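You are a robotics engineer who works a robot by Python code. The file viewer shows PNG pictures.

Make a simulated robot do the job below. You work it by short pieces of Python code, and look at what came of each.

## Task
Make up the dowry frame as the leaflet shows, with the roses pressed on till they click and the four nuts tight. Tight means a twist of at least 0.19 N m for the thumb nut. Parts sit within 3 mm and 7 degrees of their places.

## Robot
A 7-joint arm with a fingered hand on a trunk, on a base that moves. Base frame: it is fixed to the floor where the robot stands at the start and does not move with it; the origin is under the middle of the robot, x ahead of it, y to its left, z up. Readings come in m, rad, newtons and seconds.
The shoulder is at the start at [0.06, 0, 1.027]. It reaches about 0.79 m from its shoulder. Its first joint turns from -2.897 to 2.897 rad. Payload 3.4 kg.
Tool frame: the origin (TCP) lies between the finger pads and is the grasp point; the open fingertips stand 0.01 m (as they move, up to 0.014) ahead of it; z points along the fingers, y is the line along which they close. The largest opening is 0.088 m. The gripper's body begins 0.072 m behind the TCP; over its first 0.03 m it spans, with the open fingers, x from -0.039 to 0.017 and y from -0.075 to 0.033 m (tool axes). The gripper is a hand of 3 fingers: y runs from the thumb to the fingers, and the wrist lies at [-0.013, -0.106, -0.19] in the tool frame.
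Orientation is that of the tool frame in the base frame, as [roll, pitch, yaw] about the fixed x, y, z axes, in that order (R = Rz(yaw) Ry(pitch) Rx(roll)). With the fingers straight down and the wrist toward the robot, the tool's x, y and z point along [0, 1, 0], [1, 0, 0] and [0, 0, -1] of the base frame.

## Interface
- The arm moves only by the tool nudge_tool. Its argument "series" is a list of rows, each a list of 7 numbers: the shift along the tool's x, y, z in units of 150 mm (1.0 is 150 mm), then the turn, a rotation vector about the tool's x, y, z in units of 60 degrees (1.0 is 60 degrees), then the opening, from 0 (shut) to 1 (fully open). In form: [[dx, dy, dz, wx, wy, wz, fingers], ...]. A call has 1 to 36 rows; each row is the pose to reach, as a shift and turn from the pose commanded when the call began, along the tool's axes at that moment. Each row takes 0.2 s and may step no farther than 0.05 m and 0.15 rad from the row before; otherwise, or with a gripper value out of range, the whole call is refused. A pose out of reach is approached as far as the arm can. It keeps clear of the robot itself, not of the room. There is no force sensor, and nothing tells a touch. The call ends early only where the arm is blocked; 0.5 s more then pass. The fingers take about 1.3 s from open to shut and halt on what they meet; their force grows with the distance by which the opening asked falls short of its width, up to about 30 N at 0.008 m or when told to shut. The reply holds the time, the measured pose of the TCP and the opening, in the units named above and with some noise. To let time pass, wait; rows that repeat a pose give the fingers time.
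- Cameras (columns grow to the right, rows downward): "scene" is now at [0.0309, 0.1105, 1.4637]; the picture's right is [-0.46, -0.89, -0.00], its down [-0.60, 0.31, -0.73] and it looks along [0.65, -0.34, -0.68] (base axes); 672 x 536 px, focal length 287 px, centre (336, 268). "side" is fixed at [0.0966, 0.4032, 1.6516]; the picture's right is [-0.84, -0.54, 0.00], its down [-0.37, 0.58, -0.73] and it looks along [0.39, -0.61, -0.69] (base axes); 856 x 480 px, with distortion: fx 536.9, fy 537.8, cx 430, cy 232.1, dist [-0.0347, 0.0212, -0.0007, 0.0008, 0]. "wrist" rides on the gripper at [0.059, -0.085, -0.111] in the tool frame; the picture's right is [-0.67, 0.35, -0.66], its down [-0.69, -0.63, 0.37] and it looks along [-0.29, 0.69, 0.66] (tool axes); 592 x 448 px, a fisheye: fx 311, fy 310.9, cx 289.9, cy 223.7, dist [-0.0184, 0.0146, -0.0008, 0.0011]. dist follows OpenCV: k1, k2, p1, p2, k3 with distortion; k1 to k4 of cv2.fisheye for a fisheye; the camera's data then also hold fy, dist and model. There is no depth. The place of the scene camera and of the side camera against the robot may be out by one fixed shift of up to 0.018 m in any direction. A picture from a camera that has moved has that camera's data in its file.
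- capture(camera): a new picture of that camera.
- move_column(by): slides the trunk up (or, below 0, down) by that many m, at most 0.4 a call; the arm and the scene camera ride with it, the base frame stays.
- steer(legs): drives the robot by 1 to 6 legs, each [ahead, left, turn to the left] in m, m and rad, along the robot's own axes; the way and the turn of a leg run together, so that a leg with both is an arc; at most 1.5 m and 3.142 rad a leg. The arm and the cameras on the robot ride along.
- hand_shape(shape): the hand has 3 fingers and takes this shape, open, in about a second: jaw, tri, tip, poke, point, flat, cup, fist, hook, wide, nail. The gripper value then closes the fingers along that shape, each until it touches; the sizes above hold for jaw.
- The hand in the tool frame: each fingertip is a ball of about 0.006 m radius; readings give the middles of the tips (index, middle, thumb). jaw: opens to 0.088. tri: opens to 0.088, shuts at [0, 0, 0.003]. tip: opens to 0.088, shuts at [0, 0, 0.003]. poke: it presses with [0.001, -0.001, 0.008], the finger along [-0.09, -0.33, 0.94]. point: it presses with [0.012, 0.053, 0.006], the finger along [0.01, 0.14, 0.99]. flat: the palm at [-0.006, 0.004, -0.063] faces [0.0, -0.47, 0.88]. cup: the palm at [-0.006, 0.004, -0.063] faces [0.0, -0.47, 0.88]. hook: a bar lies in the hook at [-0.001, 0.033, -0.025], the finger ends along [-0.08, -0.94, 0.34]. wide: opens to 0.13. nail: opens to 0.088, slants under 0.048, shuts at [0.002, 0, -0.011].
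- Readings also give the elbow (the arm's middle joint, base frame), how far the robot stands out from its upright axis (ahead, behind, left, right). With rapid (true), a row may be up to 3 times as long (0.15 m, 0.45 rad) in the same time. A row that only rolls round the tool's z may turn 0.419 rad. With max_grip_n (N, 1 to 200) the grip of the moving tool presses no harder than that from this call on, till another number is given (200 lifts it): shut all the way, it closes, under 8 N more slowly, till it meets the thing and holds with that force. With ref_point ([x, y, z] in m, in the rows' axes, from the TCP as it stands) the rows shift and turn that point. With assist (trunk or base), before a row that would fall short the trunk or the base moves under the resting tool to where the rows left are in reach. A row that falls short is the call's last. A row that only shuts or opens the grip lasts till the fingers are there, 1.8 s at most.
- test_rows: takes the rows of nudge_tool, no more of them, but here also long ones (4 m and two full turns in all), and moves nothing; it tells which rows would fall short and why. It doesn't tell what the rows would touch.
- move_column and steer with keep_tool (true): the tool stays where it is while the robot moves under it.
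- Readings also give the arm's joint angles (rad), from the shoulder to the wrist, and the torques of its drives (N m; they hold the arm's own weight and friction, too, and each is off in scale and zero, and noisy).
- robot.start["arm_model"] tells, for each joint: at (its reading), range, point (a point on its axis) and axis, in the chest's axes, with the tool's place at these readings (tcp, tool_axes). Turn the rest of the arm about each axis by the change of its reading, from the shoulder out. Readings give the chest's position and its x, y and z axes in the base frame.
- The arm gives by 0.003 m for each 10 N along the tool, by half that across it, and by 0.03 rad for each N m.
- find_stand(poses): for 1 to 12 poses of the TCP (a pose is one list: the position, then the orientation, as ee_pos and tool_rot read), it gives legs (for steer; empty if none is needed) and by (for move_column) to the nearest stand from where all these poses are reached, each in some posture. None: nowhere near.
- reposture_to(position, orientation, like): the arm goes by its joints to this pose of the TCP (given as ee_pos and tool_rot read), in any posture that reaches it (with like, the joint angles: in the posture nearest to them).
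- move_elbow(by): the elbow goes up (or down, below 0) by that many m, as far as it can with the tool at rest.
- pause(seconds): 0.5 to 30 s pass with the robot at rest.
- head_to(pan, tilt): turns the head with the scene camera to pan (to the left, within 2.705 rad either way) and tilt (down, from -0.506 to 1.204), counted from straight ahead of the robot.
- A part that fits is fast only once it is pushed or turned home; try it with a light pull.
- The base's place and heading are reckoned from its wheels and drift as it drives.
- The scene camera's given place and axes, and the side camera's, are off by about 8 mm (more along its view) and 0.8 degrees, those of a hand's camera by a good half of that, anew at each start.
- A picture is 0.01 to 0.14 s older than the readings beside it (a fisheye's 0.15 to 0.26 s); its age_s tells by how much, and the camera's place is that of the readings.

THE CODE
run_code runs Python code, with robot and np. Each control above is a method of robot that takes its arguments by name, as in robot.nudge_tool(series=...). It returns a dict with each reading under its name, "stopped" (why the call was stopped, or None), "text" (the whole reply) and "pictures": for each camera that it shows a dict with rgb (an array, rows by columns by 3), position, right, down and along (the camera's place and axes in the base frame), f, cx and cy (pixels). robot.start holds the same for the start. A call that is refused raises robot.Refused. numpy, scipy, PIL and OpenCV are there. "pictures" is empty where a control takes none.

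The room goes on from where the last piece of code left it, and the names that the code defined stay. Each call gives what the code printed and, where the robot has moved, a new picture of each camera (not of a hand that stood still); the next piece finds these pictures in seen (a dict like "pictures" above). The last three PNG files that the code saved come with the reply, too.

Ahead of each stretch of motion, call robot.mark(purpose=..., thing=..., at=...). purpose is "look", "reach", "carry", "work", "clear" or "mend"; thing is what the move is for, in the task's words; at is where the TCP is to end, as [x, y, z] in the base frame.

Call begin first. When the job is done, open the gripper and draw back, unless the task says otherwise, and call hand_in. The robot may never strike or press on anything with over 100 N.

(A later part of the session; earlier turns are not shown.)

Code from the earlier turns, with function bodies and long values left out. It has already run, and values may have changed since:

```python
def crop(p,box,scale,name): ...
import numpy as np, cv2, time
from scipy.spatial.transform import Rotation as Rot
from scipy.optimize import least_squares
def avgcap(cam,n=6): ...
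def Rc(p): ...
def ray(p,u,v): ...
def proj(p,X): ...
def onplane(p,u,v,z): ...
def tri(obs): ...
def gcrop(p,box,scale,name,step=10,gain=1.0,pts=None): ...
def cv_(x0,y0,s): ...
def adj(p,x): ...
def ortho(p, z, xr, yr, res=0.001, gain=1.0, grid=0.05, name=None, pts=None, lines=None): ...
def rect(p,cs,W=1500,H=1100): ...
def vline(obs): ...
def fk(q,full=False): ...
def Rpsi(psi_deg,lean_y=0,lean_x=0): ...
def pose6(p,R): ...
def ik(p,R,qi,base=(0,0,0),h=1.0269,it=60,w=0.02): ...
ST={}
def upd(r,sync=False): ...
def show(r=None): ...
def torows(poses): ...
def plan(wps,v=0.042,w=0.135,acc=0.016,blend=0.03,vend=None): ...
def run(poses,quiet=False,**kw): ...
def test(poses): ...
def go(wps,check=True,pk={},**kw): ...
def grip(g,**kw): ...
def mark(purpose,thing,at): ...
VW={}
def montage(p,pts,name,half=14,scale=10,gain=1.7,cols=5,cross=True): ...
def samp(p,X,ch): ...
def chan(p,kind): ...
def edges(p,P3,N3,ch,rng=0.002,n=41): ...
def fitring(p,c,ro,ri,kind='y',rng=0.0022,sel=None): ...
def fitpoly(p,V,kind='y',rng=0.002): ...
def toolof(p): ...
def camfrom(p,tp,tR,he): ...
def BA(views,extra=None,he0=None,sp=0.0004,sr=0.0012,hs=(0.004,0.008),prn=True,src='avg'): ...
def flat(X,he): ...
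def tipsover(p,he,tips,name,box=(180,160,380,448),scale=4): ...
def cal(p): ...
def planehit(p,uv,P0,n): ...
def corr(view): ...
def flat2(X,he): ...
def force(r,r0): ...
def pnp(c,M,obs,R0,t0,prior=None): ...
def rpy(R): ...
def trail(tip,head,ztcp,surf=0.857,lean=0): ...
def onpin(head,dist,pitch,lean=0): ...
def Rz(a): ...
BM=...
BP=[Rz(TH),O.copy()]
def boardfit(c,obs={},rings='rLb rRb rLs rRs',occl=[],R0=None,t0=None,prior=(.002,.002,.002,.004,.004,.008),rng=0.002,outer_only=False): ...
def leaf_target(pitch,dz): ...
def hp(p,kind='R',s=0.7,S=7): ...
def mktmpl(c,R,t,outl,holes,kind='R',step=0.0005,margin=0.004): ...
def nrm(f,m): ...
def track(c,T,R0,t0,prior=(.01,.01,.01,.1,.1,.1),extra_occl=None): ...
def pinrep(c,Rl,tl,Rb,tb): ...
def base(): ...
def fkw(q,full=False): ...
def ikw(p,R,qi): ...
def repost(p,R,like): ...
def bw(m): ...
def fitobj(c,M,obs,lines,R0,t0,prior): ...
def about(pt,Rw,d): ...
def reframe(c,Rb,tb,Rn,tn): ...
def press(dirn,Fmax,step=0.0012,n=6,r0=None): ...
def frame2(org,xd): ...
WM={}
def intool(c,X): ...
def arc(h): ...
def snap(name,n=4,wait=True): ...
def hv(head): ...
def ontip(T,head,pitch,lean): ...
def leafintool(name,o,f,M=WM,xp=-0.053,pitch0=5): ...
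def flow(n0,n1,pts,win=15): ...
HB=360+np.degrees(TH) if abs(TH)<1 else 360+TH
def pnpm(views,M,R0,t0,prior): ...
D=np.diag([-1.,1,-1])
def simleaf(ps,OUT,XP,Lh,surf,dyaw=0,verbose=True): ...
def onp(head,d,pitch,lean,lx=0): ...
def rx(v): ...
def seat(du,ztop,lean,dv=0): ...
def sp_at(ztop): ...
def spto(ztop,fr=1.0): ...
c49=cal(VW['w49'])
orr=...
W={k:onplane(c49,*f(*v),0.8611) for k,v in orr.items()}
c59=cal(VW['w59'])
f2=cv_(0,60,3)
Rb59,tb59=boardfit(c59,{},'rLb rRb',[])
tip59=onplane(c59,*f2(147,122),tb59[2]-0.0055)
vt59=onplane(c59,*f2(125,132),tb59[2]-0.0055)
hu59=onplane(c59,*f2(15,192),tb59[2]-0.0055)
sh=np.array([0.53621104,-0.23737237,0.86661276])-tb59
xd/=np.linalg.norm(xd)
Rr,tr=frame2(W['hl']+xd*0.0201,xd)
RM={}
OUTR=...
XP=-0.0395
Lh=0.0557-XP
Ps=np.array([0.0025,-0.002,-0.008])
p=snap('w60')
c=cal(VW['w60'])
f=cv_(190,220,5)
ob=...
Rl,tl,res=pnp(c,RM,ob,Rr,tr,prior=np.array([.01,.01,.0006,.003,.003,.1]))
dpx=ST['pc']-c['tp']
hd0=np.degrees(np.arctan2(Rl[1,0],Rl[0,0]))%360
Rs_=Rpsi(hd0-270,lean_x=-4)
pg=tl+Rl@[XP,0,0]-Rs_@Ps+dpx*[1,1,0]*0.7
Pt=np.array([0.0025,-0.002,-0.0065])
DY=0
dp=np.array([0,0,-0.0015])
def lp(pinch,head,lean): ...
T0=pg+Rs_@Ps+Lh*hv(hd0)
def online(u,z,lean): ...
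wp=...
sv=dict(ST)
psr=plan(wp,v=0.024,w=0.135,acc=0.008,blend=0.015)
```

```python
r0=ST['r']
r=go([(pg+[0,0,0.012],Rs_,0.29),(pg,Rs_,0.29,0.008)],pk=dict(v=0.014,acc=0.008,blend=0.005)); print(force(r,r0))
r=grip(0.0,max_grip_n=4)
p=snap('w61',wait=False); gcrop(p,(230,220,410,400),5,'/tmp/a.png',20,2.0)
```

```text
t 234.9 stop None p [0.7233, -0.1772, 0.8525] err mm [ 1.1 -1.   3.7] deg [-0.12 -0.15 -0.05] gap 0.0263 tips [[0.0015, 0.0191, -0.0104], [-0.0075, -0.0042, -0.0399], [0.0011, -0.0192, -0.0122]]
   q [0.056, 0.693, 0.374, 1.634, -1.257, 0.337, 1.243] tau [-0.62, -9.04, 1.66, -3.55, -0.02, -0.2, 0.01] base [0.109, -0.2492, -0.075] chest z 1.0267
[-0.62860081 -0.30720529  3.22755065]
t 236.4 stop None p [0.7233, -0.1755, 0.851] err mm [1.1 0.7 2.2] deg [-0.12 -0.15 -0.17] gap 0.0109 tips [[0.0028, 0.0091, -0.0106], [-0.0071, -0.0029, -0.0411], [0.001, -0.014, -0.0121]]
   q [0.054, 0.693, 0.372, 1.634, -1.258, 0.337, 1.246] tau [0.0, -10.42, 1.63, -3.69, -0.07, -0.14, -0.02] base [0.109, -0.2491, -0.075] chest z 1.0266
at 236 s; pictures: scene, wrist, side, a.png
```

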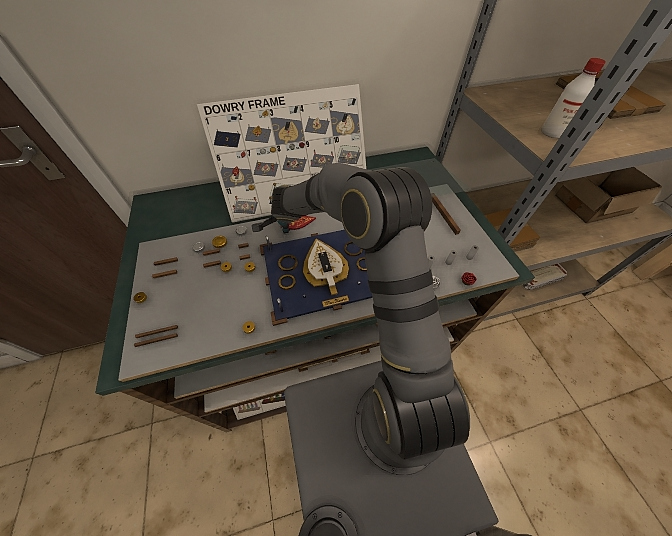

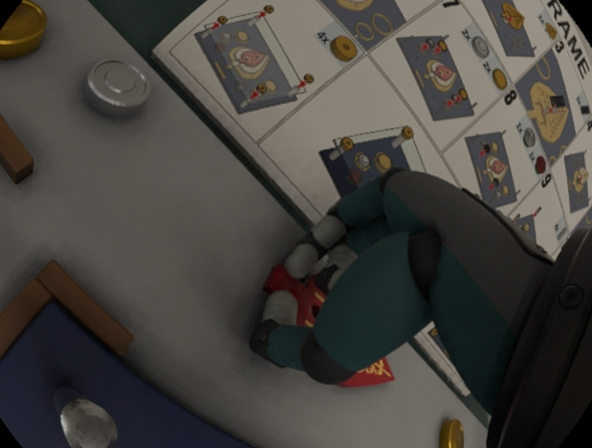

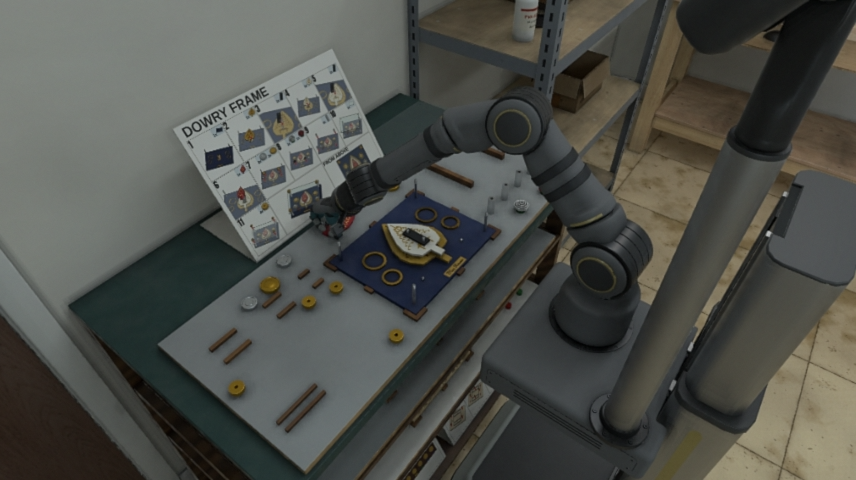

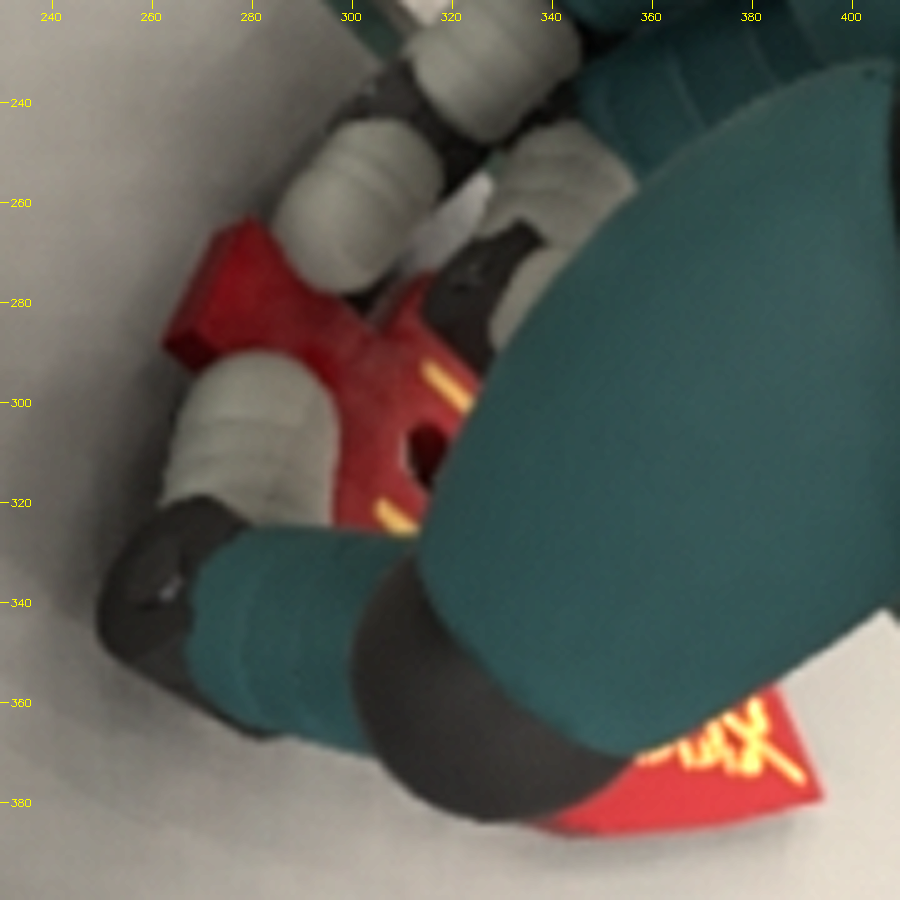

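```python
c,Rl,tl=leafintool('w61',dict(ep=(251,214),em=(195,329),np=(382,333),fp=(425,364),fm=(381,504),tip=(825,797),vt=(802,780)),cv_(230,220,5),M=RM,xp=XP,pitch0=0)
rel=D@c['tR'].T@Rl; DY=float(np.clip(rpy(rel)[2],-2,2)); print(DY)
def online(u,v,z,lean): return lp(np.r_[bw(np.array([u,v,0]))[:2],z],HB,lean)
T0=ST['pc']+ST['Rc']@Ps+Lh*hv(hd0+DY); T0[2]=0.8558
wp=[(*ontip(T0,hd0+DY,10,7),0.009),ontip(T0,hd0+3,21,15),ontip(T0,290,27,20),ontip(T0,315,28,20),ontip(T0+[-0.004,0.002,0],338,29,20),online(0.072,-0.006,0.909,20),online(0.03,-0.006,0.919,20),online(0.0,-0.005,0.921,18),online(-0.0305,0,0.9135,8)]
psr=plan(wp,v=0.024,w=0.135,acc=0.008,blend=0.015)
if test(psr):
    mark('carry','red leaf',[0.495,-0.233,0.885])
    r=run(psr)
    p=snap('w62'); show(); gcrop(p,(230,220,410,400),5,'/tmp/a.png',20,1.6)
```

```text
{'ep': [0.0, -0.4], 'em': [0.3, 0.0], 'np': [-0.6, 0.1], 'fp': [0.2, 0.2], 'fm': [-0.3, 0.0], 'tip': [0.1, 0.2], 'vt': [-0.1, -0.4]}
w61 stem top in tool [  2.4  -3.6 -11. ] rel rpy [-4.24  0.5   0.72] world [ 0.7176 -0.2129  0.8615] [ -0.14   0.32 -92.51] tip [ 0.7152 -0.2686  0.8612]
0.72
22 rows: every row is in reach
fingertips at the last pose, as now bent (base frame): [[0.507, -0.223, 0.919], [0.52, -0.238, 0.947], [0.506, -0.246, 0.918]]
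t 241.3 stop None p [0.5083, -0.2316, 0.9056] err mm [ 0.5 -0.5  0.2] deg [-0.01  0.08 -0.1 ] gap 0.0086 tips [[0.0028, 0.0091, -0.0106], [-0.0072, -0.0015, -0.0463], [0.0014, -0.0132, -0.0105]]
   q [1.265, 1.421, 1.66, 1.913, -0.742, 1.272, -0.948] tau [0.03, -7.47, 6.81, -0.51, 0.51, -0.23, 0.02] base [0.109, -0.2492, -0.075] chest z 1.0255
t 241.8 stop None p [0.5084, -0.2315, 0.9056] err mm [ 0.6 -0.4  0.2] deg [ 0.    0.19 -0.1 ] gap 0.0086 tips [[0.0028, 0.0091, -0.0106], [-0.0072, -0.0015, -0.0463], [0.0014, -0.0132, -0.0105]]
   q [1.265, 1.421, 1.66, 1.911, -0.742, 1.272, -0.948] tau [-0.29, -7.82, 6.63, -0.91, 0.47, -0.18, 0.04] base [0.109, -0.2492, -0.075] chest z 1.0255
at 242 s; pictures: scene, wrist, side, a.png
```

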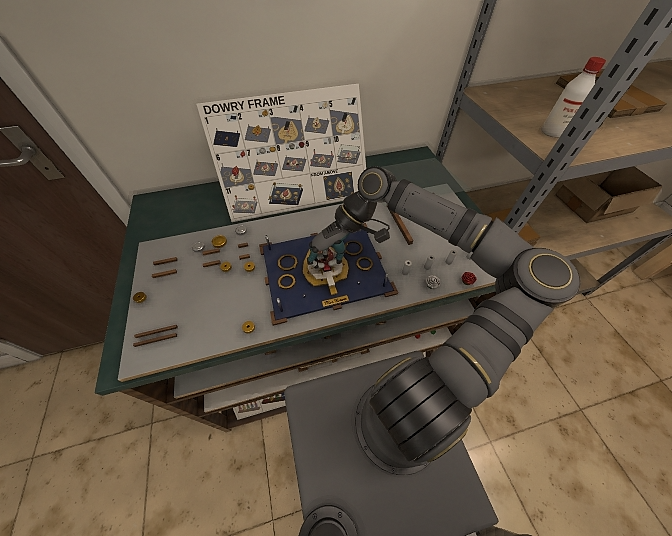

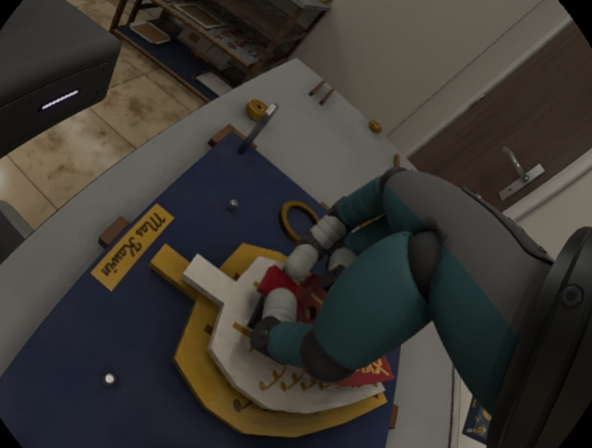

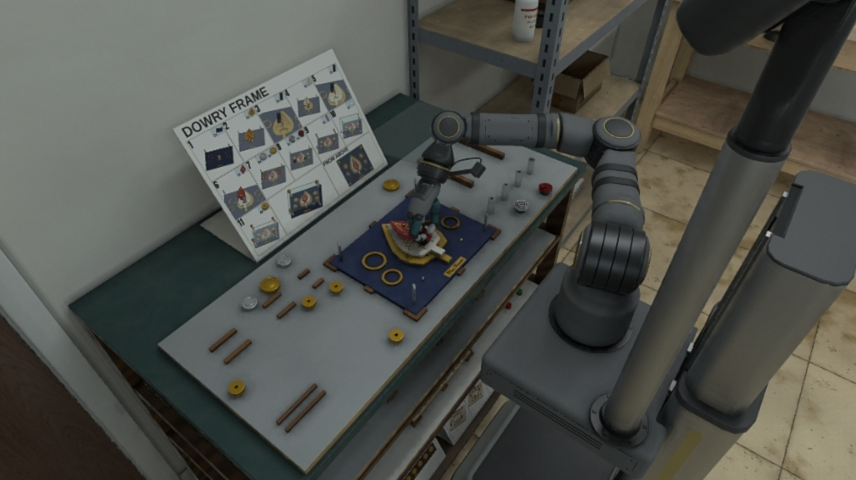

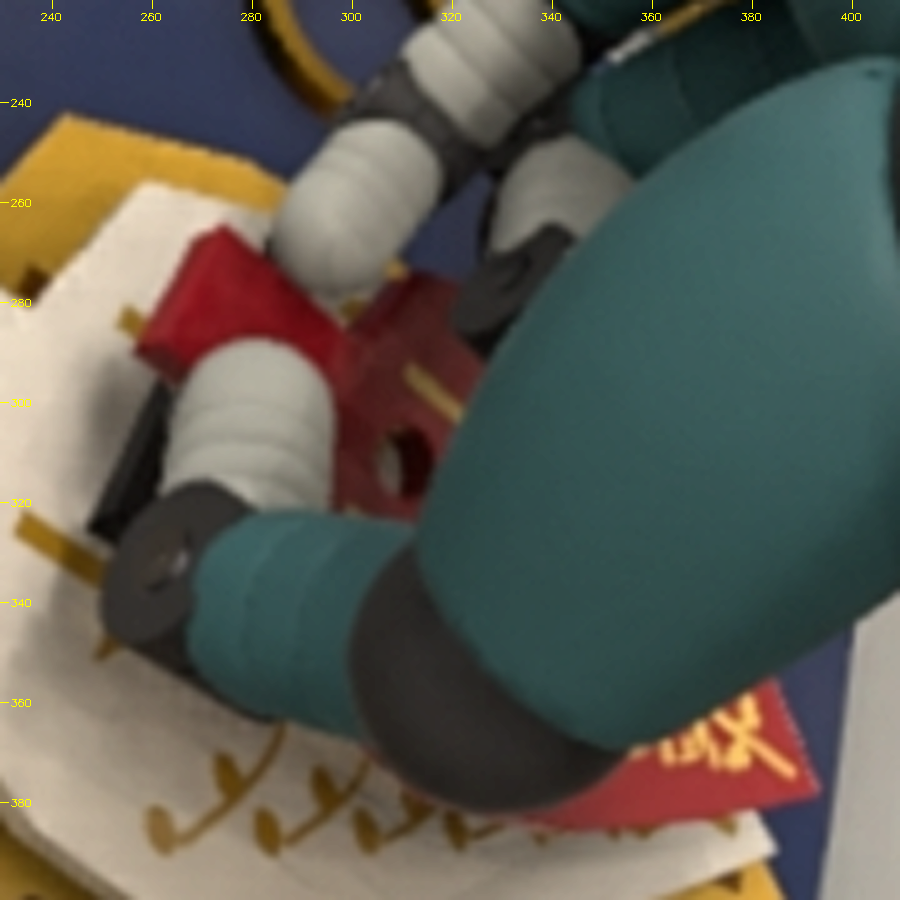

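```python
gcrop(VW['w62'],(80,90,300,310),4,'/tmp/a.png',20,1.5)
gcrop(VW['w62'],(245,250,335,340),10,'/tmp/b.png',10,2.2)
gcrop(VW['w62'],(90,290,410,448),3,'/tmp/c.png',20,1.4)
```

```text
at 242 s; pictures: a.png, b.png, c.png
```

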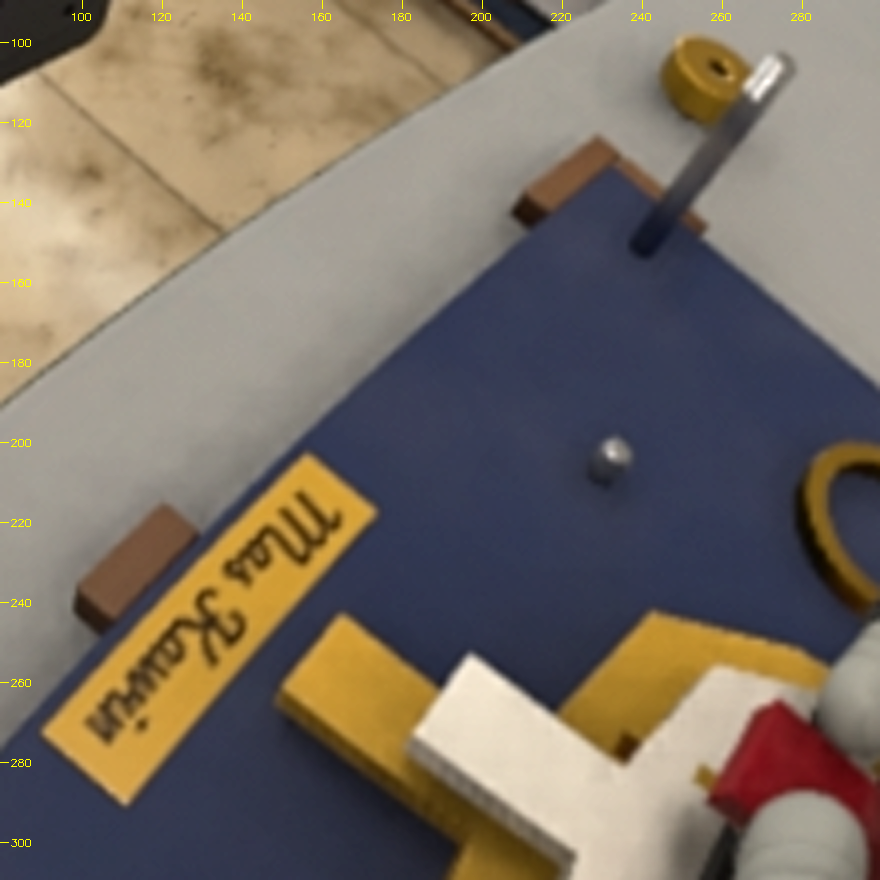

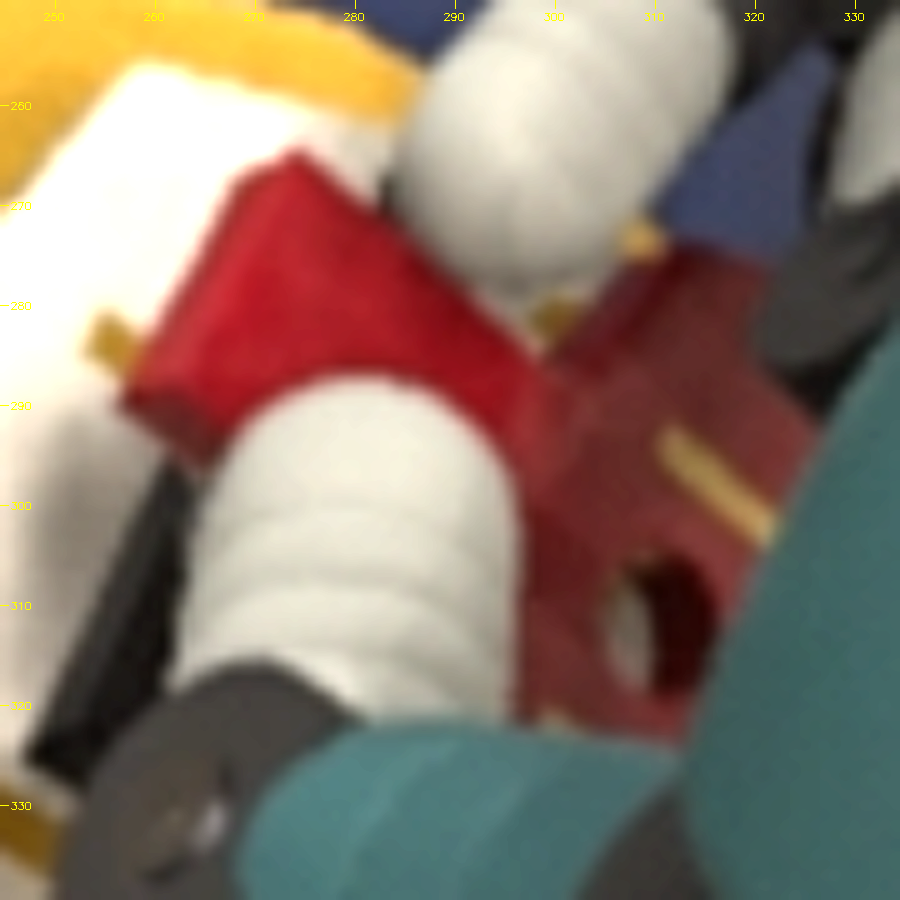

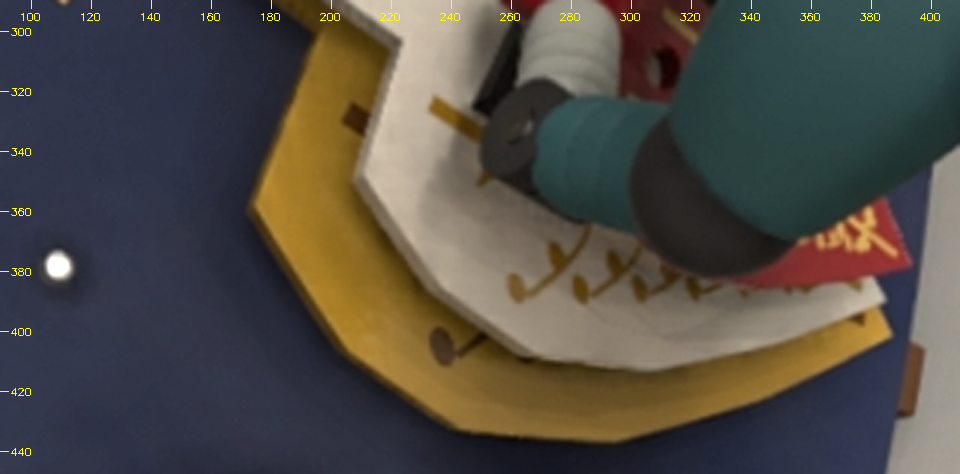

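```python
c=cal(VW['w62']); fa=cv_(80,90,4); fb=cv_(245,250,10); fc=cv_(90,290,3); f0=cv_(230,220,5)
ob=dict(np1=fa(378,511),np2=fa(126,806),np3=fa(41,733),np4=fa(307,452),stL=fa(615,455),stR=fc(58,266),FLb=fa(643,243),FLt=fa(776,66))
Rb,tb=boardfit(c,ob,'',[])
ow=dict(ep=fa(471,652),em=fa(411,736),np=fa(626,767),nm=fc(402,41),sm=fc(364,177),tip=fc(886,299),b1m=fc(516,286),b2m=fc(581,289),fm=fc(432,102),v4m=fc(650,371))
Rw2,tw2,res=pnp(c,WM,{k:v for k,v in ow.items()},Rb,tb+Rb@[-0.0009,0,0.0195],prior=np.array([.002,.002,.002,.005,.005,.03])); print(res); print('white in board',np.round(Rb.T@(tw2-tb)*1e3,1),rpy(Rb.T@Rw2))
pb=Rb@BM['pBt']+tb; pf=Rb@BM['pFt']+tb
ol=dict(ep=fb(300,148),em=fb(182,388),np=fb(560,378),fp=fb(665,437),hl=fb(660,627),tip=f0(819,792),vt=f0(794,773))
ks=list(ol); X=np.array([RM[k] for k in ks]); U=np.array([ol[k] for k in ks])
R0=c['tR']@D@rx([-4,2,0.7]); t0=c['tp']+c['tR']@[0.002,-0.0025,-0.008]-R0@[XP,0,0]
def fitred(wp_,wy):
    def res(x):
        R=Rot.from_rotvec(x[3:]).as_matrix()@R0; t=t0+x[:3]
        return np.r_[((proj(c,X@R.T+t)-U)/0.5).ravel(),(((pb-t)@R)[2]+0.0067)*wp_,(intool(c,t+R@[XP,0,0])[1]+0.0025)*wy,x[3:]/0.06]
    s=least_squares(res,np.zeros(6),loss='soft_l1',x_scale=1e-3); R=Rot.from_rotvec(s.x[3:]).as_matrix()@R0; t=t0+s.x[:3]
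    print(np.round(s.fun,1)); print('tool',np.round(intool(c,t+R@[XP,0,0])*1e3,1),rpy(D@c['tR'].T@R)); pinrep(c,R,t,Rb,tb); return R,t
fitred(0,0); fitred(0,2000); Rl,tl=fitred(1500,1500)
```

```text
board shift [ 0.2 -2.3 -0.6  8.5 -0.3 -2.4] edge pts 0 med px None {'np1': [-0.1, 0.1], 'np2': [-0.1, -0.3], 'np3': [0.1, -0.3], 'np4': [-0.1, 0.1], 'stL': [0.1, 0.0], 'stR': [0.1, 0.1], 'FLb': [-0.2, 0.2], 'FLt': [1.2, -0.6]}
{'ep': [-0.2, 0.4], 'em': [0.8, -0.6], 'np': [-0.2, 0.1], 'nm': [0.4, -0.1], 'sm': [-0.2, -0.7], 'tip': [-0.1, 0.1], 'b1m': [0.3, 1.9], 'b2m': [-0.4, 0.1], 'fm': [-0.4, 0.3], 'v4m': [2.1, -0.8]}
white in board [-1.1 -0.2 22.3] [0.4  0.12 0.86]
[-0.1 -0.4 -0.3 -0.1  0.5  0.5 -0.9  0.8  0.9 -0.5 -0.   0.  -0.1 -0.1
 -0.  -0.   0.7 -0.8  0.1]
tool [ 3.  -4.6 -8.5] [-1.44 -0.54  1.68]
leaf [ 2.84  7.52 -2.97] [ 0.5449 -0.2377  0.9091] pins in leaf [12.3 -1.6 -8.9] [-27.6  -1.1 -14.2]
[ 0.5  0.4 -0.3 -0.8  0.4  0.6 -1.   0.8  0.2 -1.3  0.1  0.  -0.1 -0.2
 -0.  -0.6  0.9 -1.1 -0.1]
tool [ 1.8 -2.8 -6.2] [-0.51 -1.5   0.98]
leaf [ 3.66  6.61 -3.74] [ 0.5459 -0.2364  0.9074] pins in leaf [11.  -2.9 -7.3] [-29.  -3. -12.]
[ 0.6  0.5 -0.3 -0.7  0.4  0.6 -1.   0.8  0.1 -1.3  0.  -0.  -0.2 -0.3
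 -0.7 -0.3  1.  -1.1 -0.1]
tool [ 1.6 -2.7 -5.9] [-0.24 -1.57  0.94]
leaf [ 3.92  6.55 -3.78] [ 0.546  -0.2363  0.9072] pins in leaf [10.9 -3.  -7.2] [-29.1  -3.2 -11.7]
at 242 s; pictures: none, as the robot has not moved
```

```python
Rl=Rot.from_euler('xyz',[3.3,7,-3.4],degrees=True).as_matrix(); tl=np.array([0.5455,-0.2369,0.908])
Xp=np.array([XP,0,-0.002]); pn0=tl+Rl@Xp; mid=(pb+pf)/2
pc0,Rc0=ST['pc'].copy(),ST['Rc'].copy(); Ptc=intool(c,pn0); pcp=pc0+Rc0@Ptc; print(Ptc,mid)
yawfix=np.degrees(np.arctan2(Rb[1,0],Rb[0,0]))+3.4; print(yawfix)
def seat(du,ztop,fr,dv=0):
    pn=mid+Rb@[XP+du,dv,0]; pn[2]=ztop-0.002
    R=rx([0,0,yawfix*0.7])@Rc0@rx([0,-7*fr,0])@rx([3.0*fr,0,0])
    return (pcp+(pn-pn0)-R@Ptc,R,0.0)
print(rpy(seat(0,0.9,1)[1]@Rc0.T@Rl),pn0)
mark('work','red leaf',seat(0,0.897,1)[0])
ps=[seat(0.0065,0.911,0.25),seat(0.0038,0.909,0.55),seat(0.0012,0.9078,0.8),seat(0,0.9068,1),seat(-0.0004,0.9048,1),seat(0,0.9022,1),seat(0,0.8995,1)]
r0=ST['r']; r=run(ps); print(force(r,r0))
p=snap('w63',wait=False); gcrop(p,(230,220,410,400),5,'/tmp/a.png',20,1.6)
```

```text
[ 0.00218894 -0.00356539 -0.00505761] [ 0.53573305 -0.23803163  0.89864653]
-0.5928043363830069
[ 0.12  0.08 -4.26] [ 0.50612736 -0.2344455   0.91083204]
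t 243.5 stop None p [0.4981, -0.2334, 0.8935] err mm [-0.5 -1.1  1.4] deg [-0.04  0.25  0.12] gap 0.0086 tips [[0.0028, 0.0091, -0.0106], [-0.0072, -0.0015, -0.0463], [0.0014, -0.0132, -0.0105]]
   q [1.358, 1.393, 1.667, 2.065, -0.834, 1.159, -0.946] tau [0.24, -6.79, 6.14, -0.67, 0.31, -0.34, 0.03] base [0.109, -0.2492, -0.075] chest z 1.0255
[-0.85751789 -0.89128785  2.08582407]
at 243 s; pictures: scene, wrist, side, a.png
```

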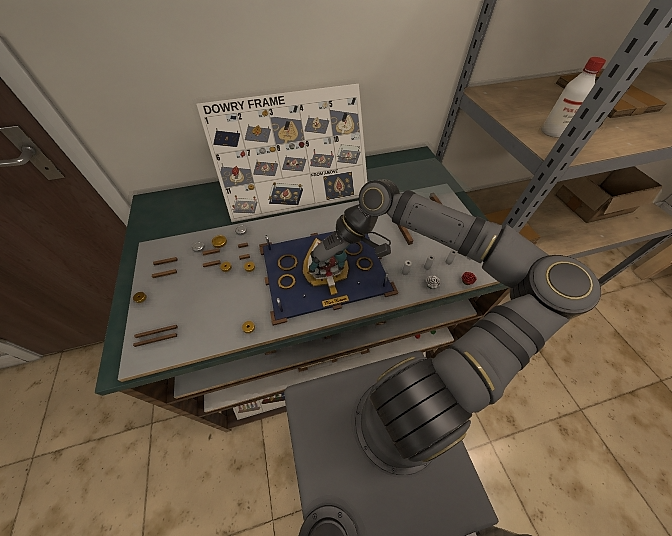

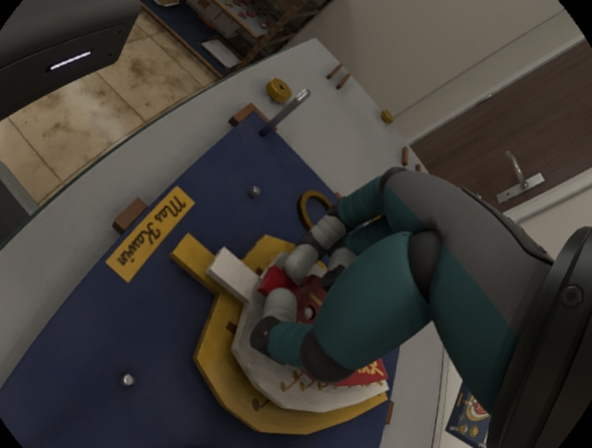

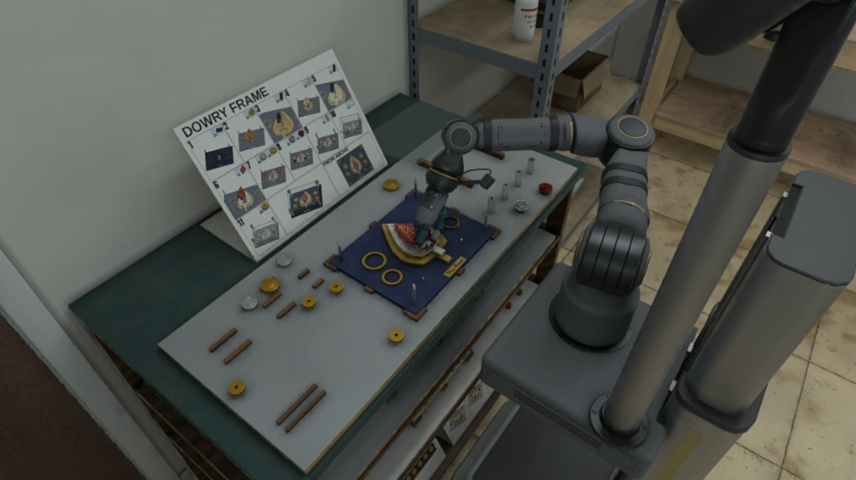

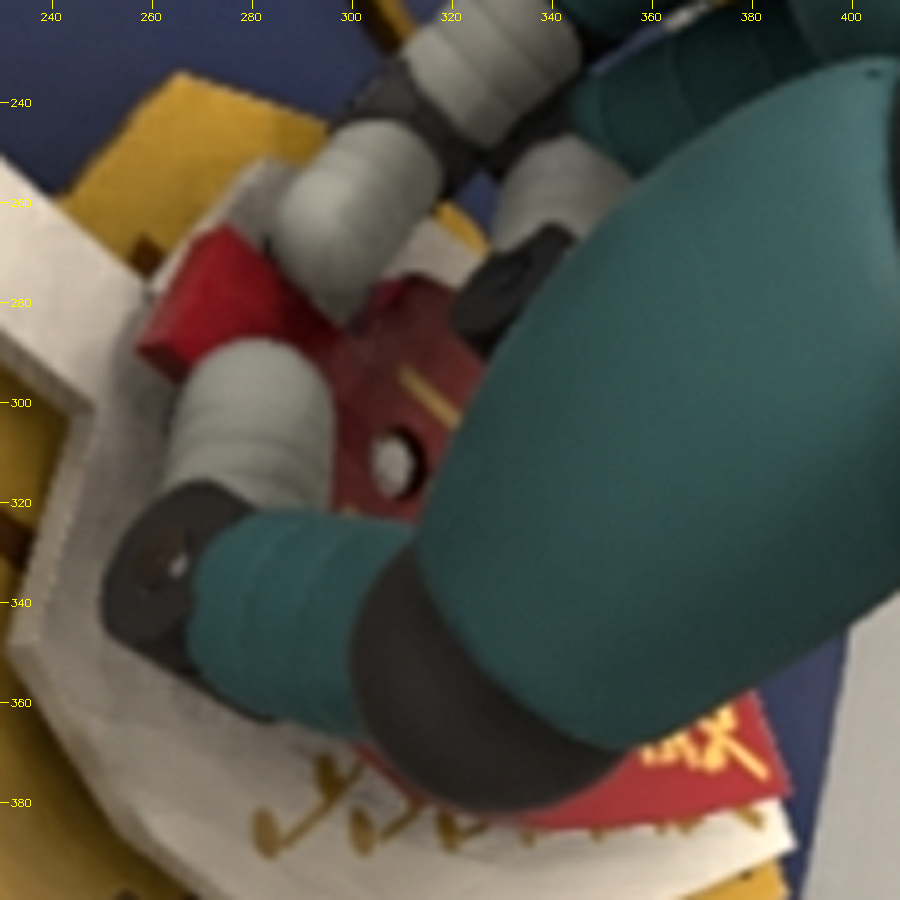

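```python
P_,R_,_=seat(0,0.8972,1)
r=run([(P_,R_,0.0)],quiet=True)
mark('clear','red leaf',P_+[0,0,0.04])
r=run([(P_,R_,0.29),(P_+[0,0,0.001],R_,0.29),(P_+[0,0,0.008],R_,0.32),(P_+[0.002,0,0.022],R_,0.4),(P_+[0.008,-0.002,0.038],R_,0.5)])
p=snap('w64',wait=False); gcrop(p,(130,200,410,448),4,'/tmp/a.png',20,1.5)
montage([1]) if False else None
gcrop(VW['w55'],(0,195,190,365),5,'/tmp/b.png',10,1.6)
gcrop(VW['w61'],(0,0,170,130),6,'/tmp/c.png',10,1.8)
```

```text
t 246.3 stop None p [0.5064, -0.2352, 0.9282] err mm [-0.2 -0.9  0.4] deg [-0.04  0.25  0.12] gap 0.0425 tips [[-0.0004, 0.0282, -0.0093], [-0.0068, -0.0027, -0.0402], [-0.0002, -0.0277, -0.011]]
   q [1.332, 1.349, 1.74, 1.993, -0.766, 1.225, -0.935] tau [-0.45, -7.77, 6.65, -1.46, 0.43, -0.21, 0.05] base [0.109, -0.2492, -0.075] chest z 1.0255
at 246 s; pictures: scene, wrist, side, a.png, b.png, c.png
```

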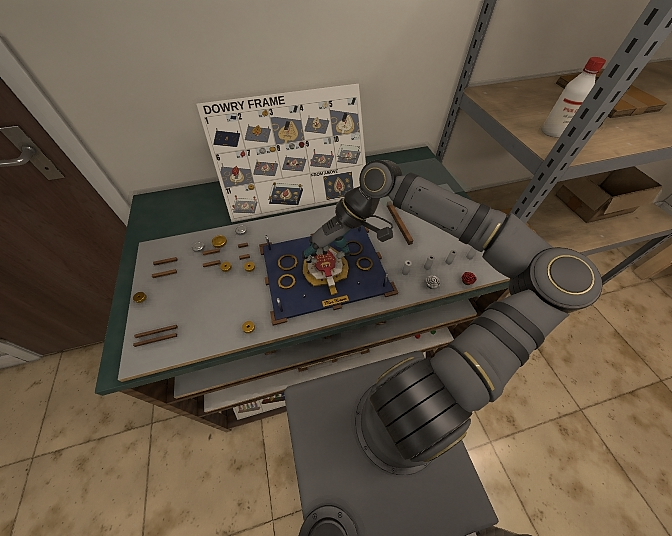

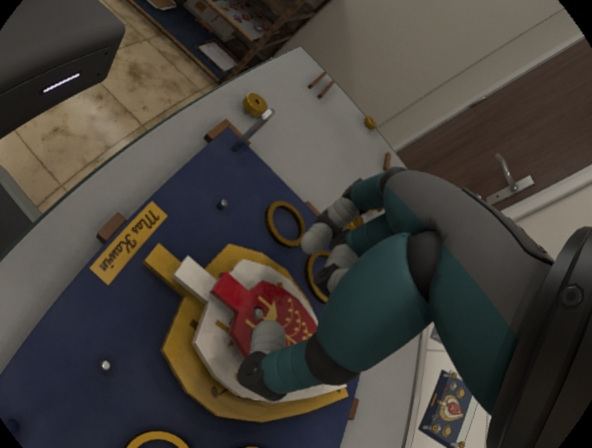

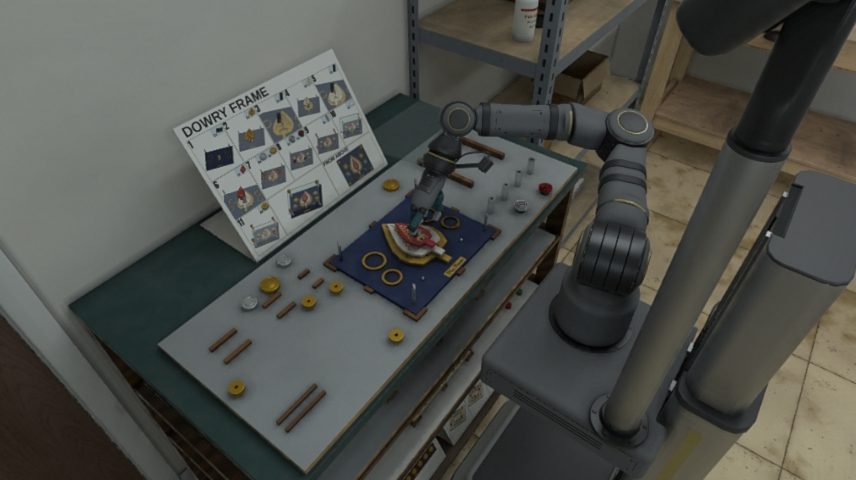

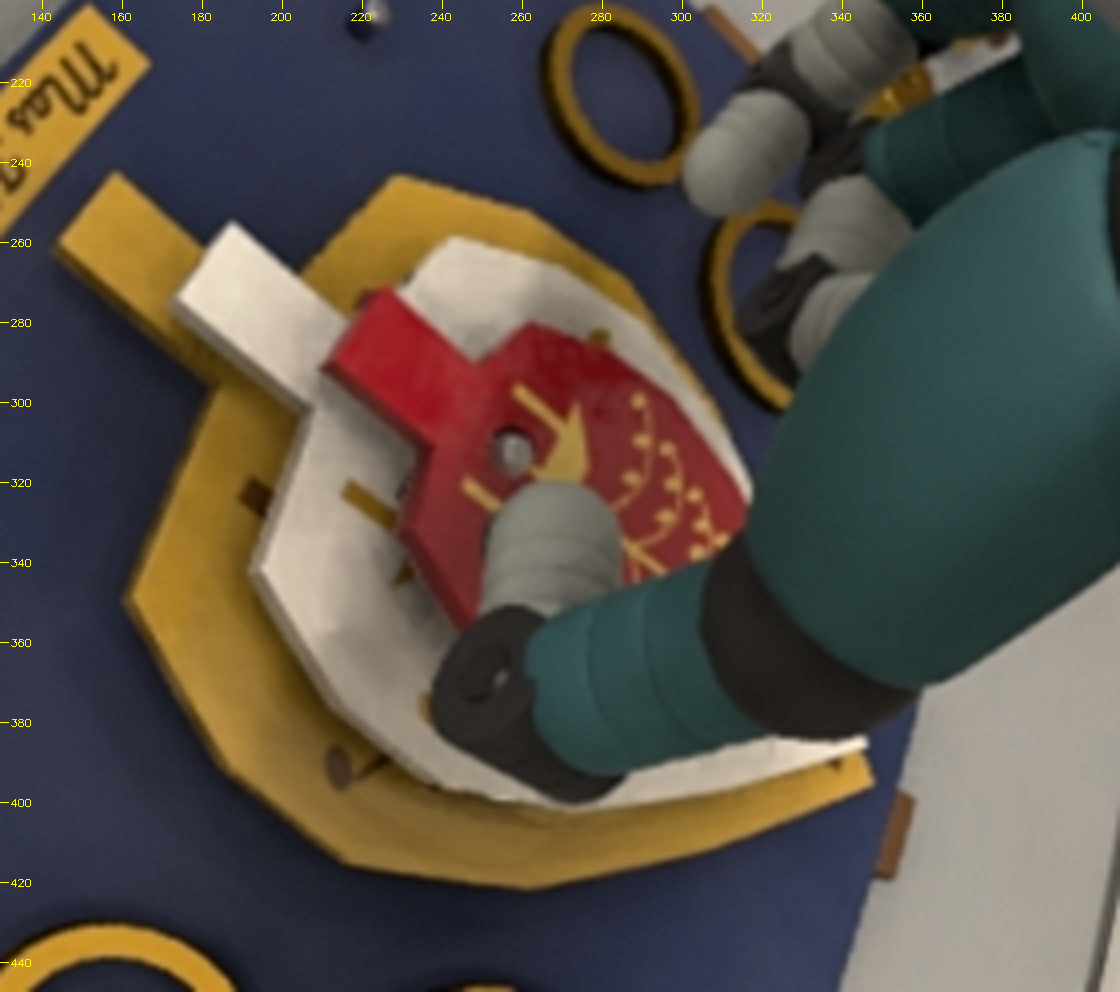

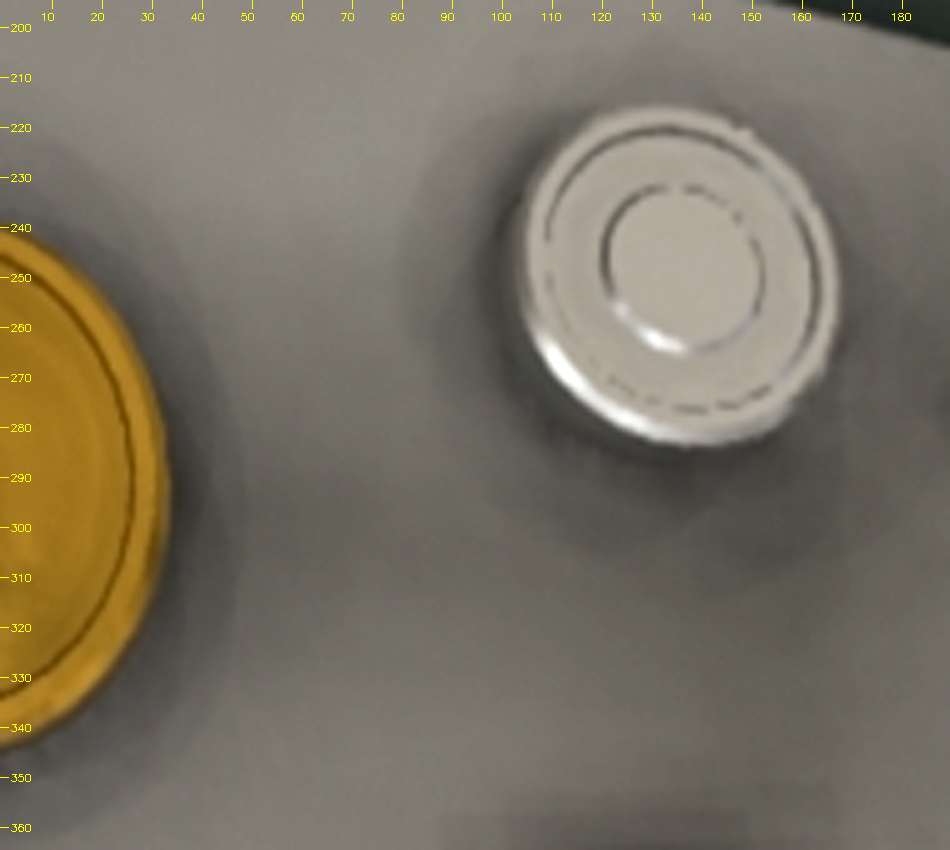

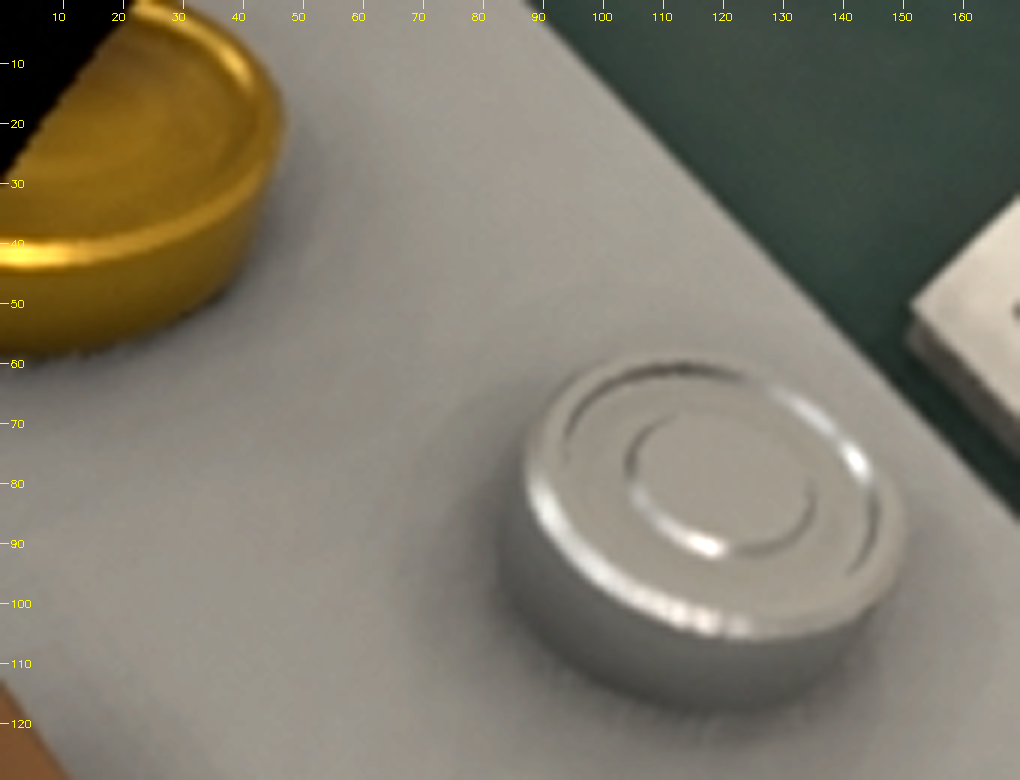

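```python
c59=cal(VW['w59']); c62=cal(VW['w62']); c64=cal(VW['w64'])
def toboard(c,Rb,tb):
    d=dict(c); d['position']=Rb.T@(c['position']-tb)
    for k in ('right','down','along'): d[k]=Rb.T@np.array(c[k])
    return d
f2=cv_(0,60,3)
Rb59,tb59=boardfit(c59,{'BRt':f2(760,48),'BRb':f2(663,181)},'rLb rRb',[])
b59=toboard(c59,Rb59,tb59); b62=toboard(c62,Rb,tb)
for nm,u1,u2 in (('gold tip',f2(352,401),fc(891,337)),('white tip',f2(427,435),fc(886,299))):
    print(nm,tri([(b59,u1),(b62,u2)]))
def online_v0(b,uv): 
    return np.round(planehit(b,uv,np.zeros(3),np.array([0,1.,0]))*1e3,1)
print('w59 gold tip',online_v0(b59,f2(352,401)),'white tip',online_v0(b59,f2(427,435)),'vt',online_v0(b59,f2(464,468)),'pin',online_v0(b59,f2(714,632)),online_v0(b59,f2(905,781)))
print('w59 spacer corner L',np.round(planehit(b59,f2(643,655),np.array([0,0.01,0]),np.array([0,1.,0]))*1e3,1),'bottom',np.round(planehit(b59,f2(623,664),np.array([0,0.01,0]),np.array([0,1.,0]))*1e3,1),'R',np.round(planehit(b59,f2(696,571),np.array([0,-0.01,0]),np.array([0,1.,0]))*1e3,1))
f3_=cv_(130,200,4)
gcrop(VW['w64'],(80,90,300,310),4,'/tmp/a.png',20,1.5)
gcrop(VW['w59'],(195,235,325,345),8,'/tmp/b.png',10,1.8)
```

```text
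board shift [ 0.4 -0.6  0.7 -0.   0.8  0.6] edge pts 174 med px 0.27 {'BRt': [3.4, -0.3], 'BRb': [0.7, 1.4]}
gold tip (array([ 0.08952089, -0.00029059,  0.01087269]), [array([-0. , -1.2]), array([-0.7, -0.5])])
white tip (array([0.07340575, 0.00134059, 0.02170551]), [array([-0.1, -0.9]), array([-0.5, -0.4])])
w59 gold tip [89.1  0.  10.6] white tip [73.6  0.  19.2] vt [65.4  0.  19.6] pin [19.1  0.  31.4] [-20.7   0.   32.7]
w59 spacer corner L [25.7 10.  29. ] bottom [26.5 10.  23.3] R [ 26.2 -10.   27.4]
at 246 s; pictures: a.png, b.png
```

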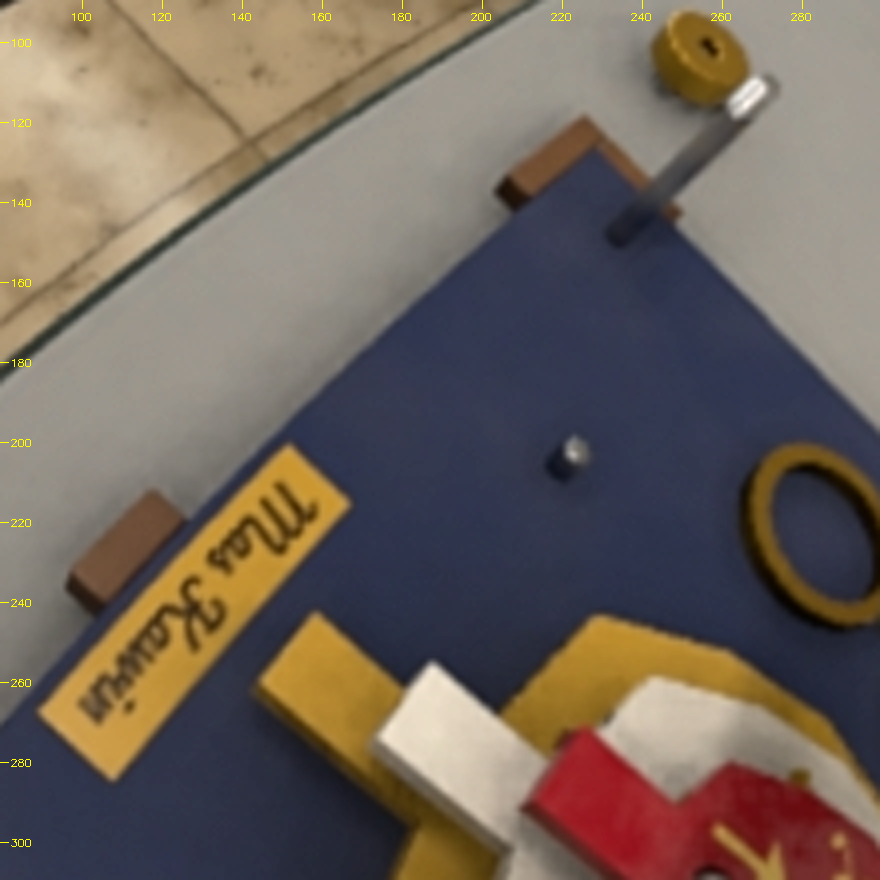

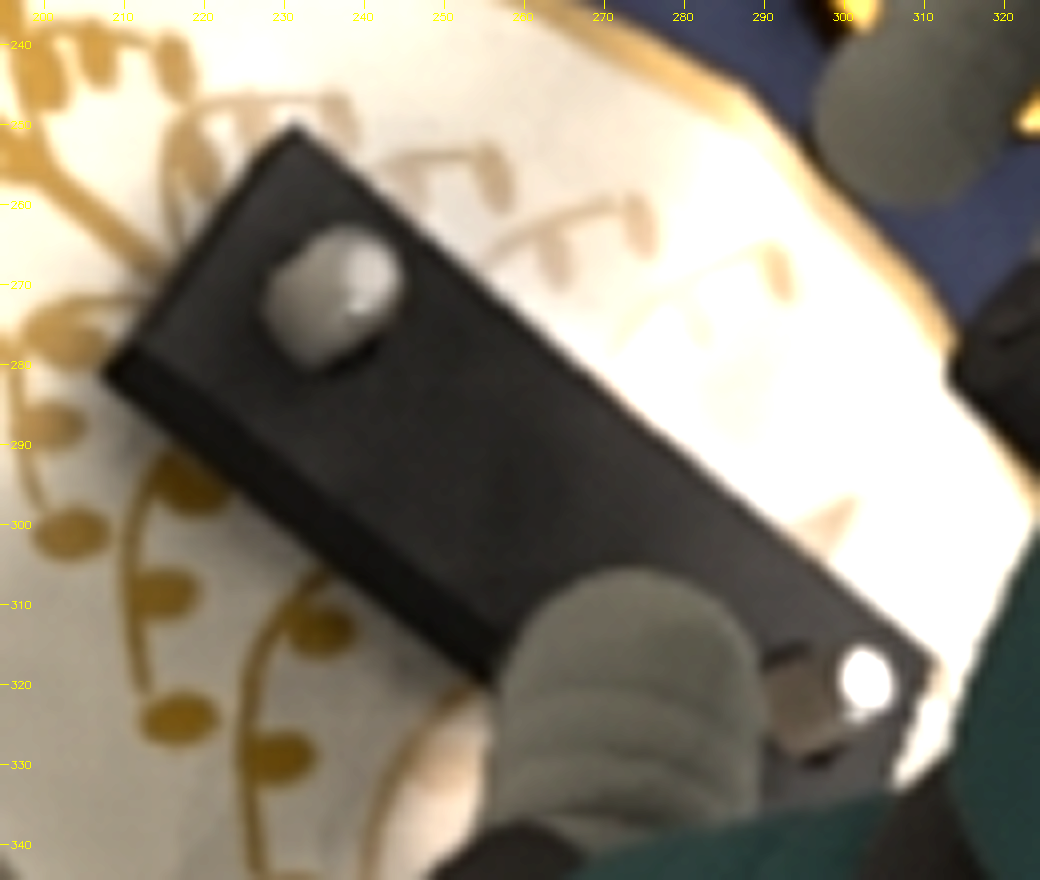

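```python
def circfit(sets,x0,prior=(.02,.02,.01,.01,.002)):
    """sets: (cam,pts,level 't'/'b',kind 'e' edge/'c' centre); x=(cx,cy,r,ztop,zbot)"""
    x0=np.array(x0,float)
    def res(x):
        r=[]
        for c_,pts,lv,kind in sets:
            for uv in pts:
                Q=onplane(c_,*uv,x[3] if lv=='t' else x[4]); d=Q[:2]-x[:2]
                r+= [(np.linalg.norm(d)-x[2])/3e-4] if kind=='e' else list(d/3e-4)
        return np.r_[r,(x-x0)/np.array(prior)]
    s=least_squares(res,x0,loss='soft_l1',x_scale=1e-3); print(np.round(s.x,4),np.round(s.fun[:-5],1)); return s.x
c55=cal(VW['w55']); c61=cal(VW['w61']); fa=cv_(0,195,5); fb=cv_(0,0,6)
x=circfit([(c55,[fa(*p) for p in [(660,106),(838,290),(700,444),(525,255),(583,140),(780,165),(790,405),(580,395)]],'t','e'),(c55,[fa(683,268)],'t','c')],[0.733,-0.06,0.0145,0.864,0.8555],prior=(.02,.02,.01,.0002,.002))
x=circfit([(c61,[fb(*p) for p in [(525,470),(680,353),(907,530),(770,640),(600,588)]],'t','e'),(c61,[fb(*p) for p in [(500,560),(560,655),(700,710),(830,680)]],'b','e')],[0.733,-0.06,0.0145,0.864,0.8565],prior=(.02,.02,.01,.01,.0002))
gcrop(VW['w59'],(125,40,195,100),12,'/tmp/a.png',10,1.8)
gcrop(VW['w49'],(30,0,200,90),6,'/tmp/b.png',10,1.8)
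```

```text
[ 0.7346 -0.0605  0.0144  0.864   0.8555] [ 2.  -0.1  1.  -1.3 -1.3 -0.1 -0.7  1.   0.9  0.3]
[ 0.7373 -0.0598  0.0152  0.864   0.8565] [ 0.  -0.1  0.1 -0.5  0.3 -0.2  0.3 -0.3  0.3]
at 246 s; pictures: a.png, b.png
```

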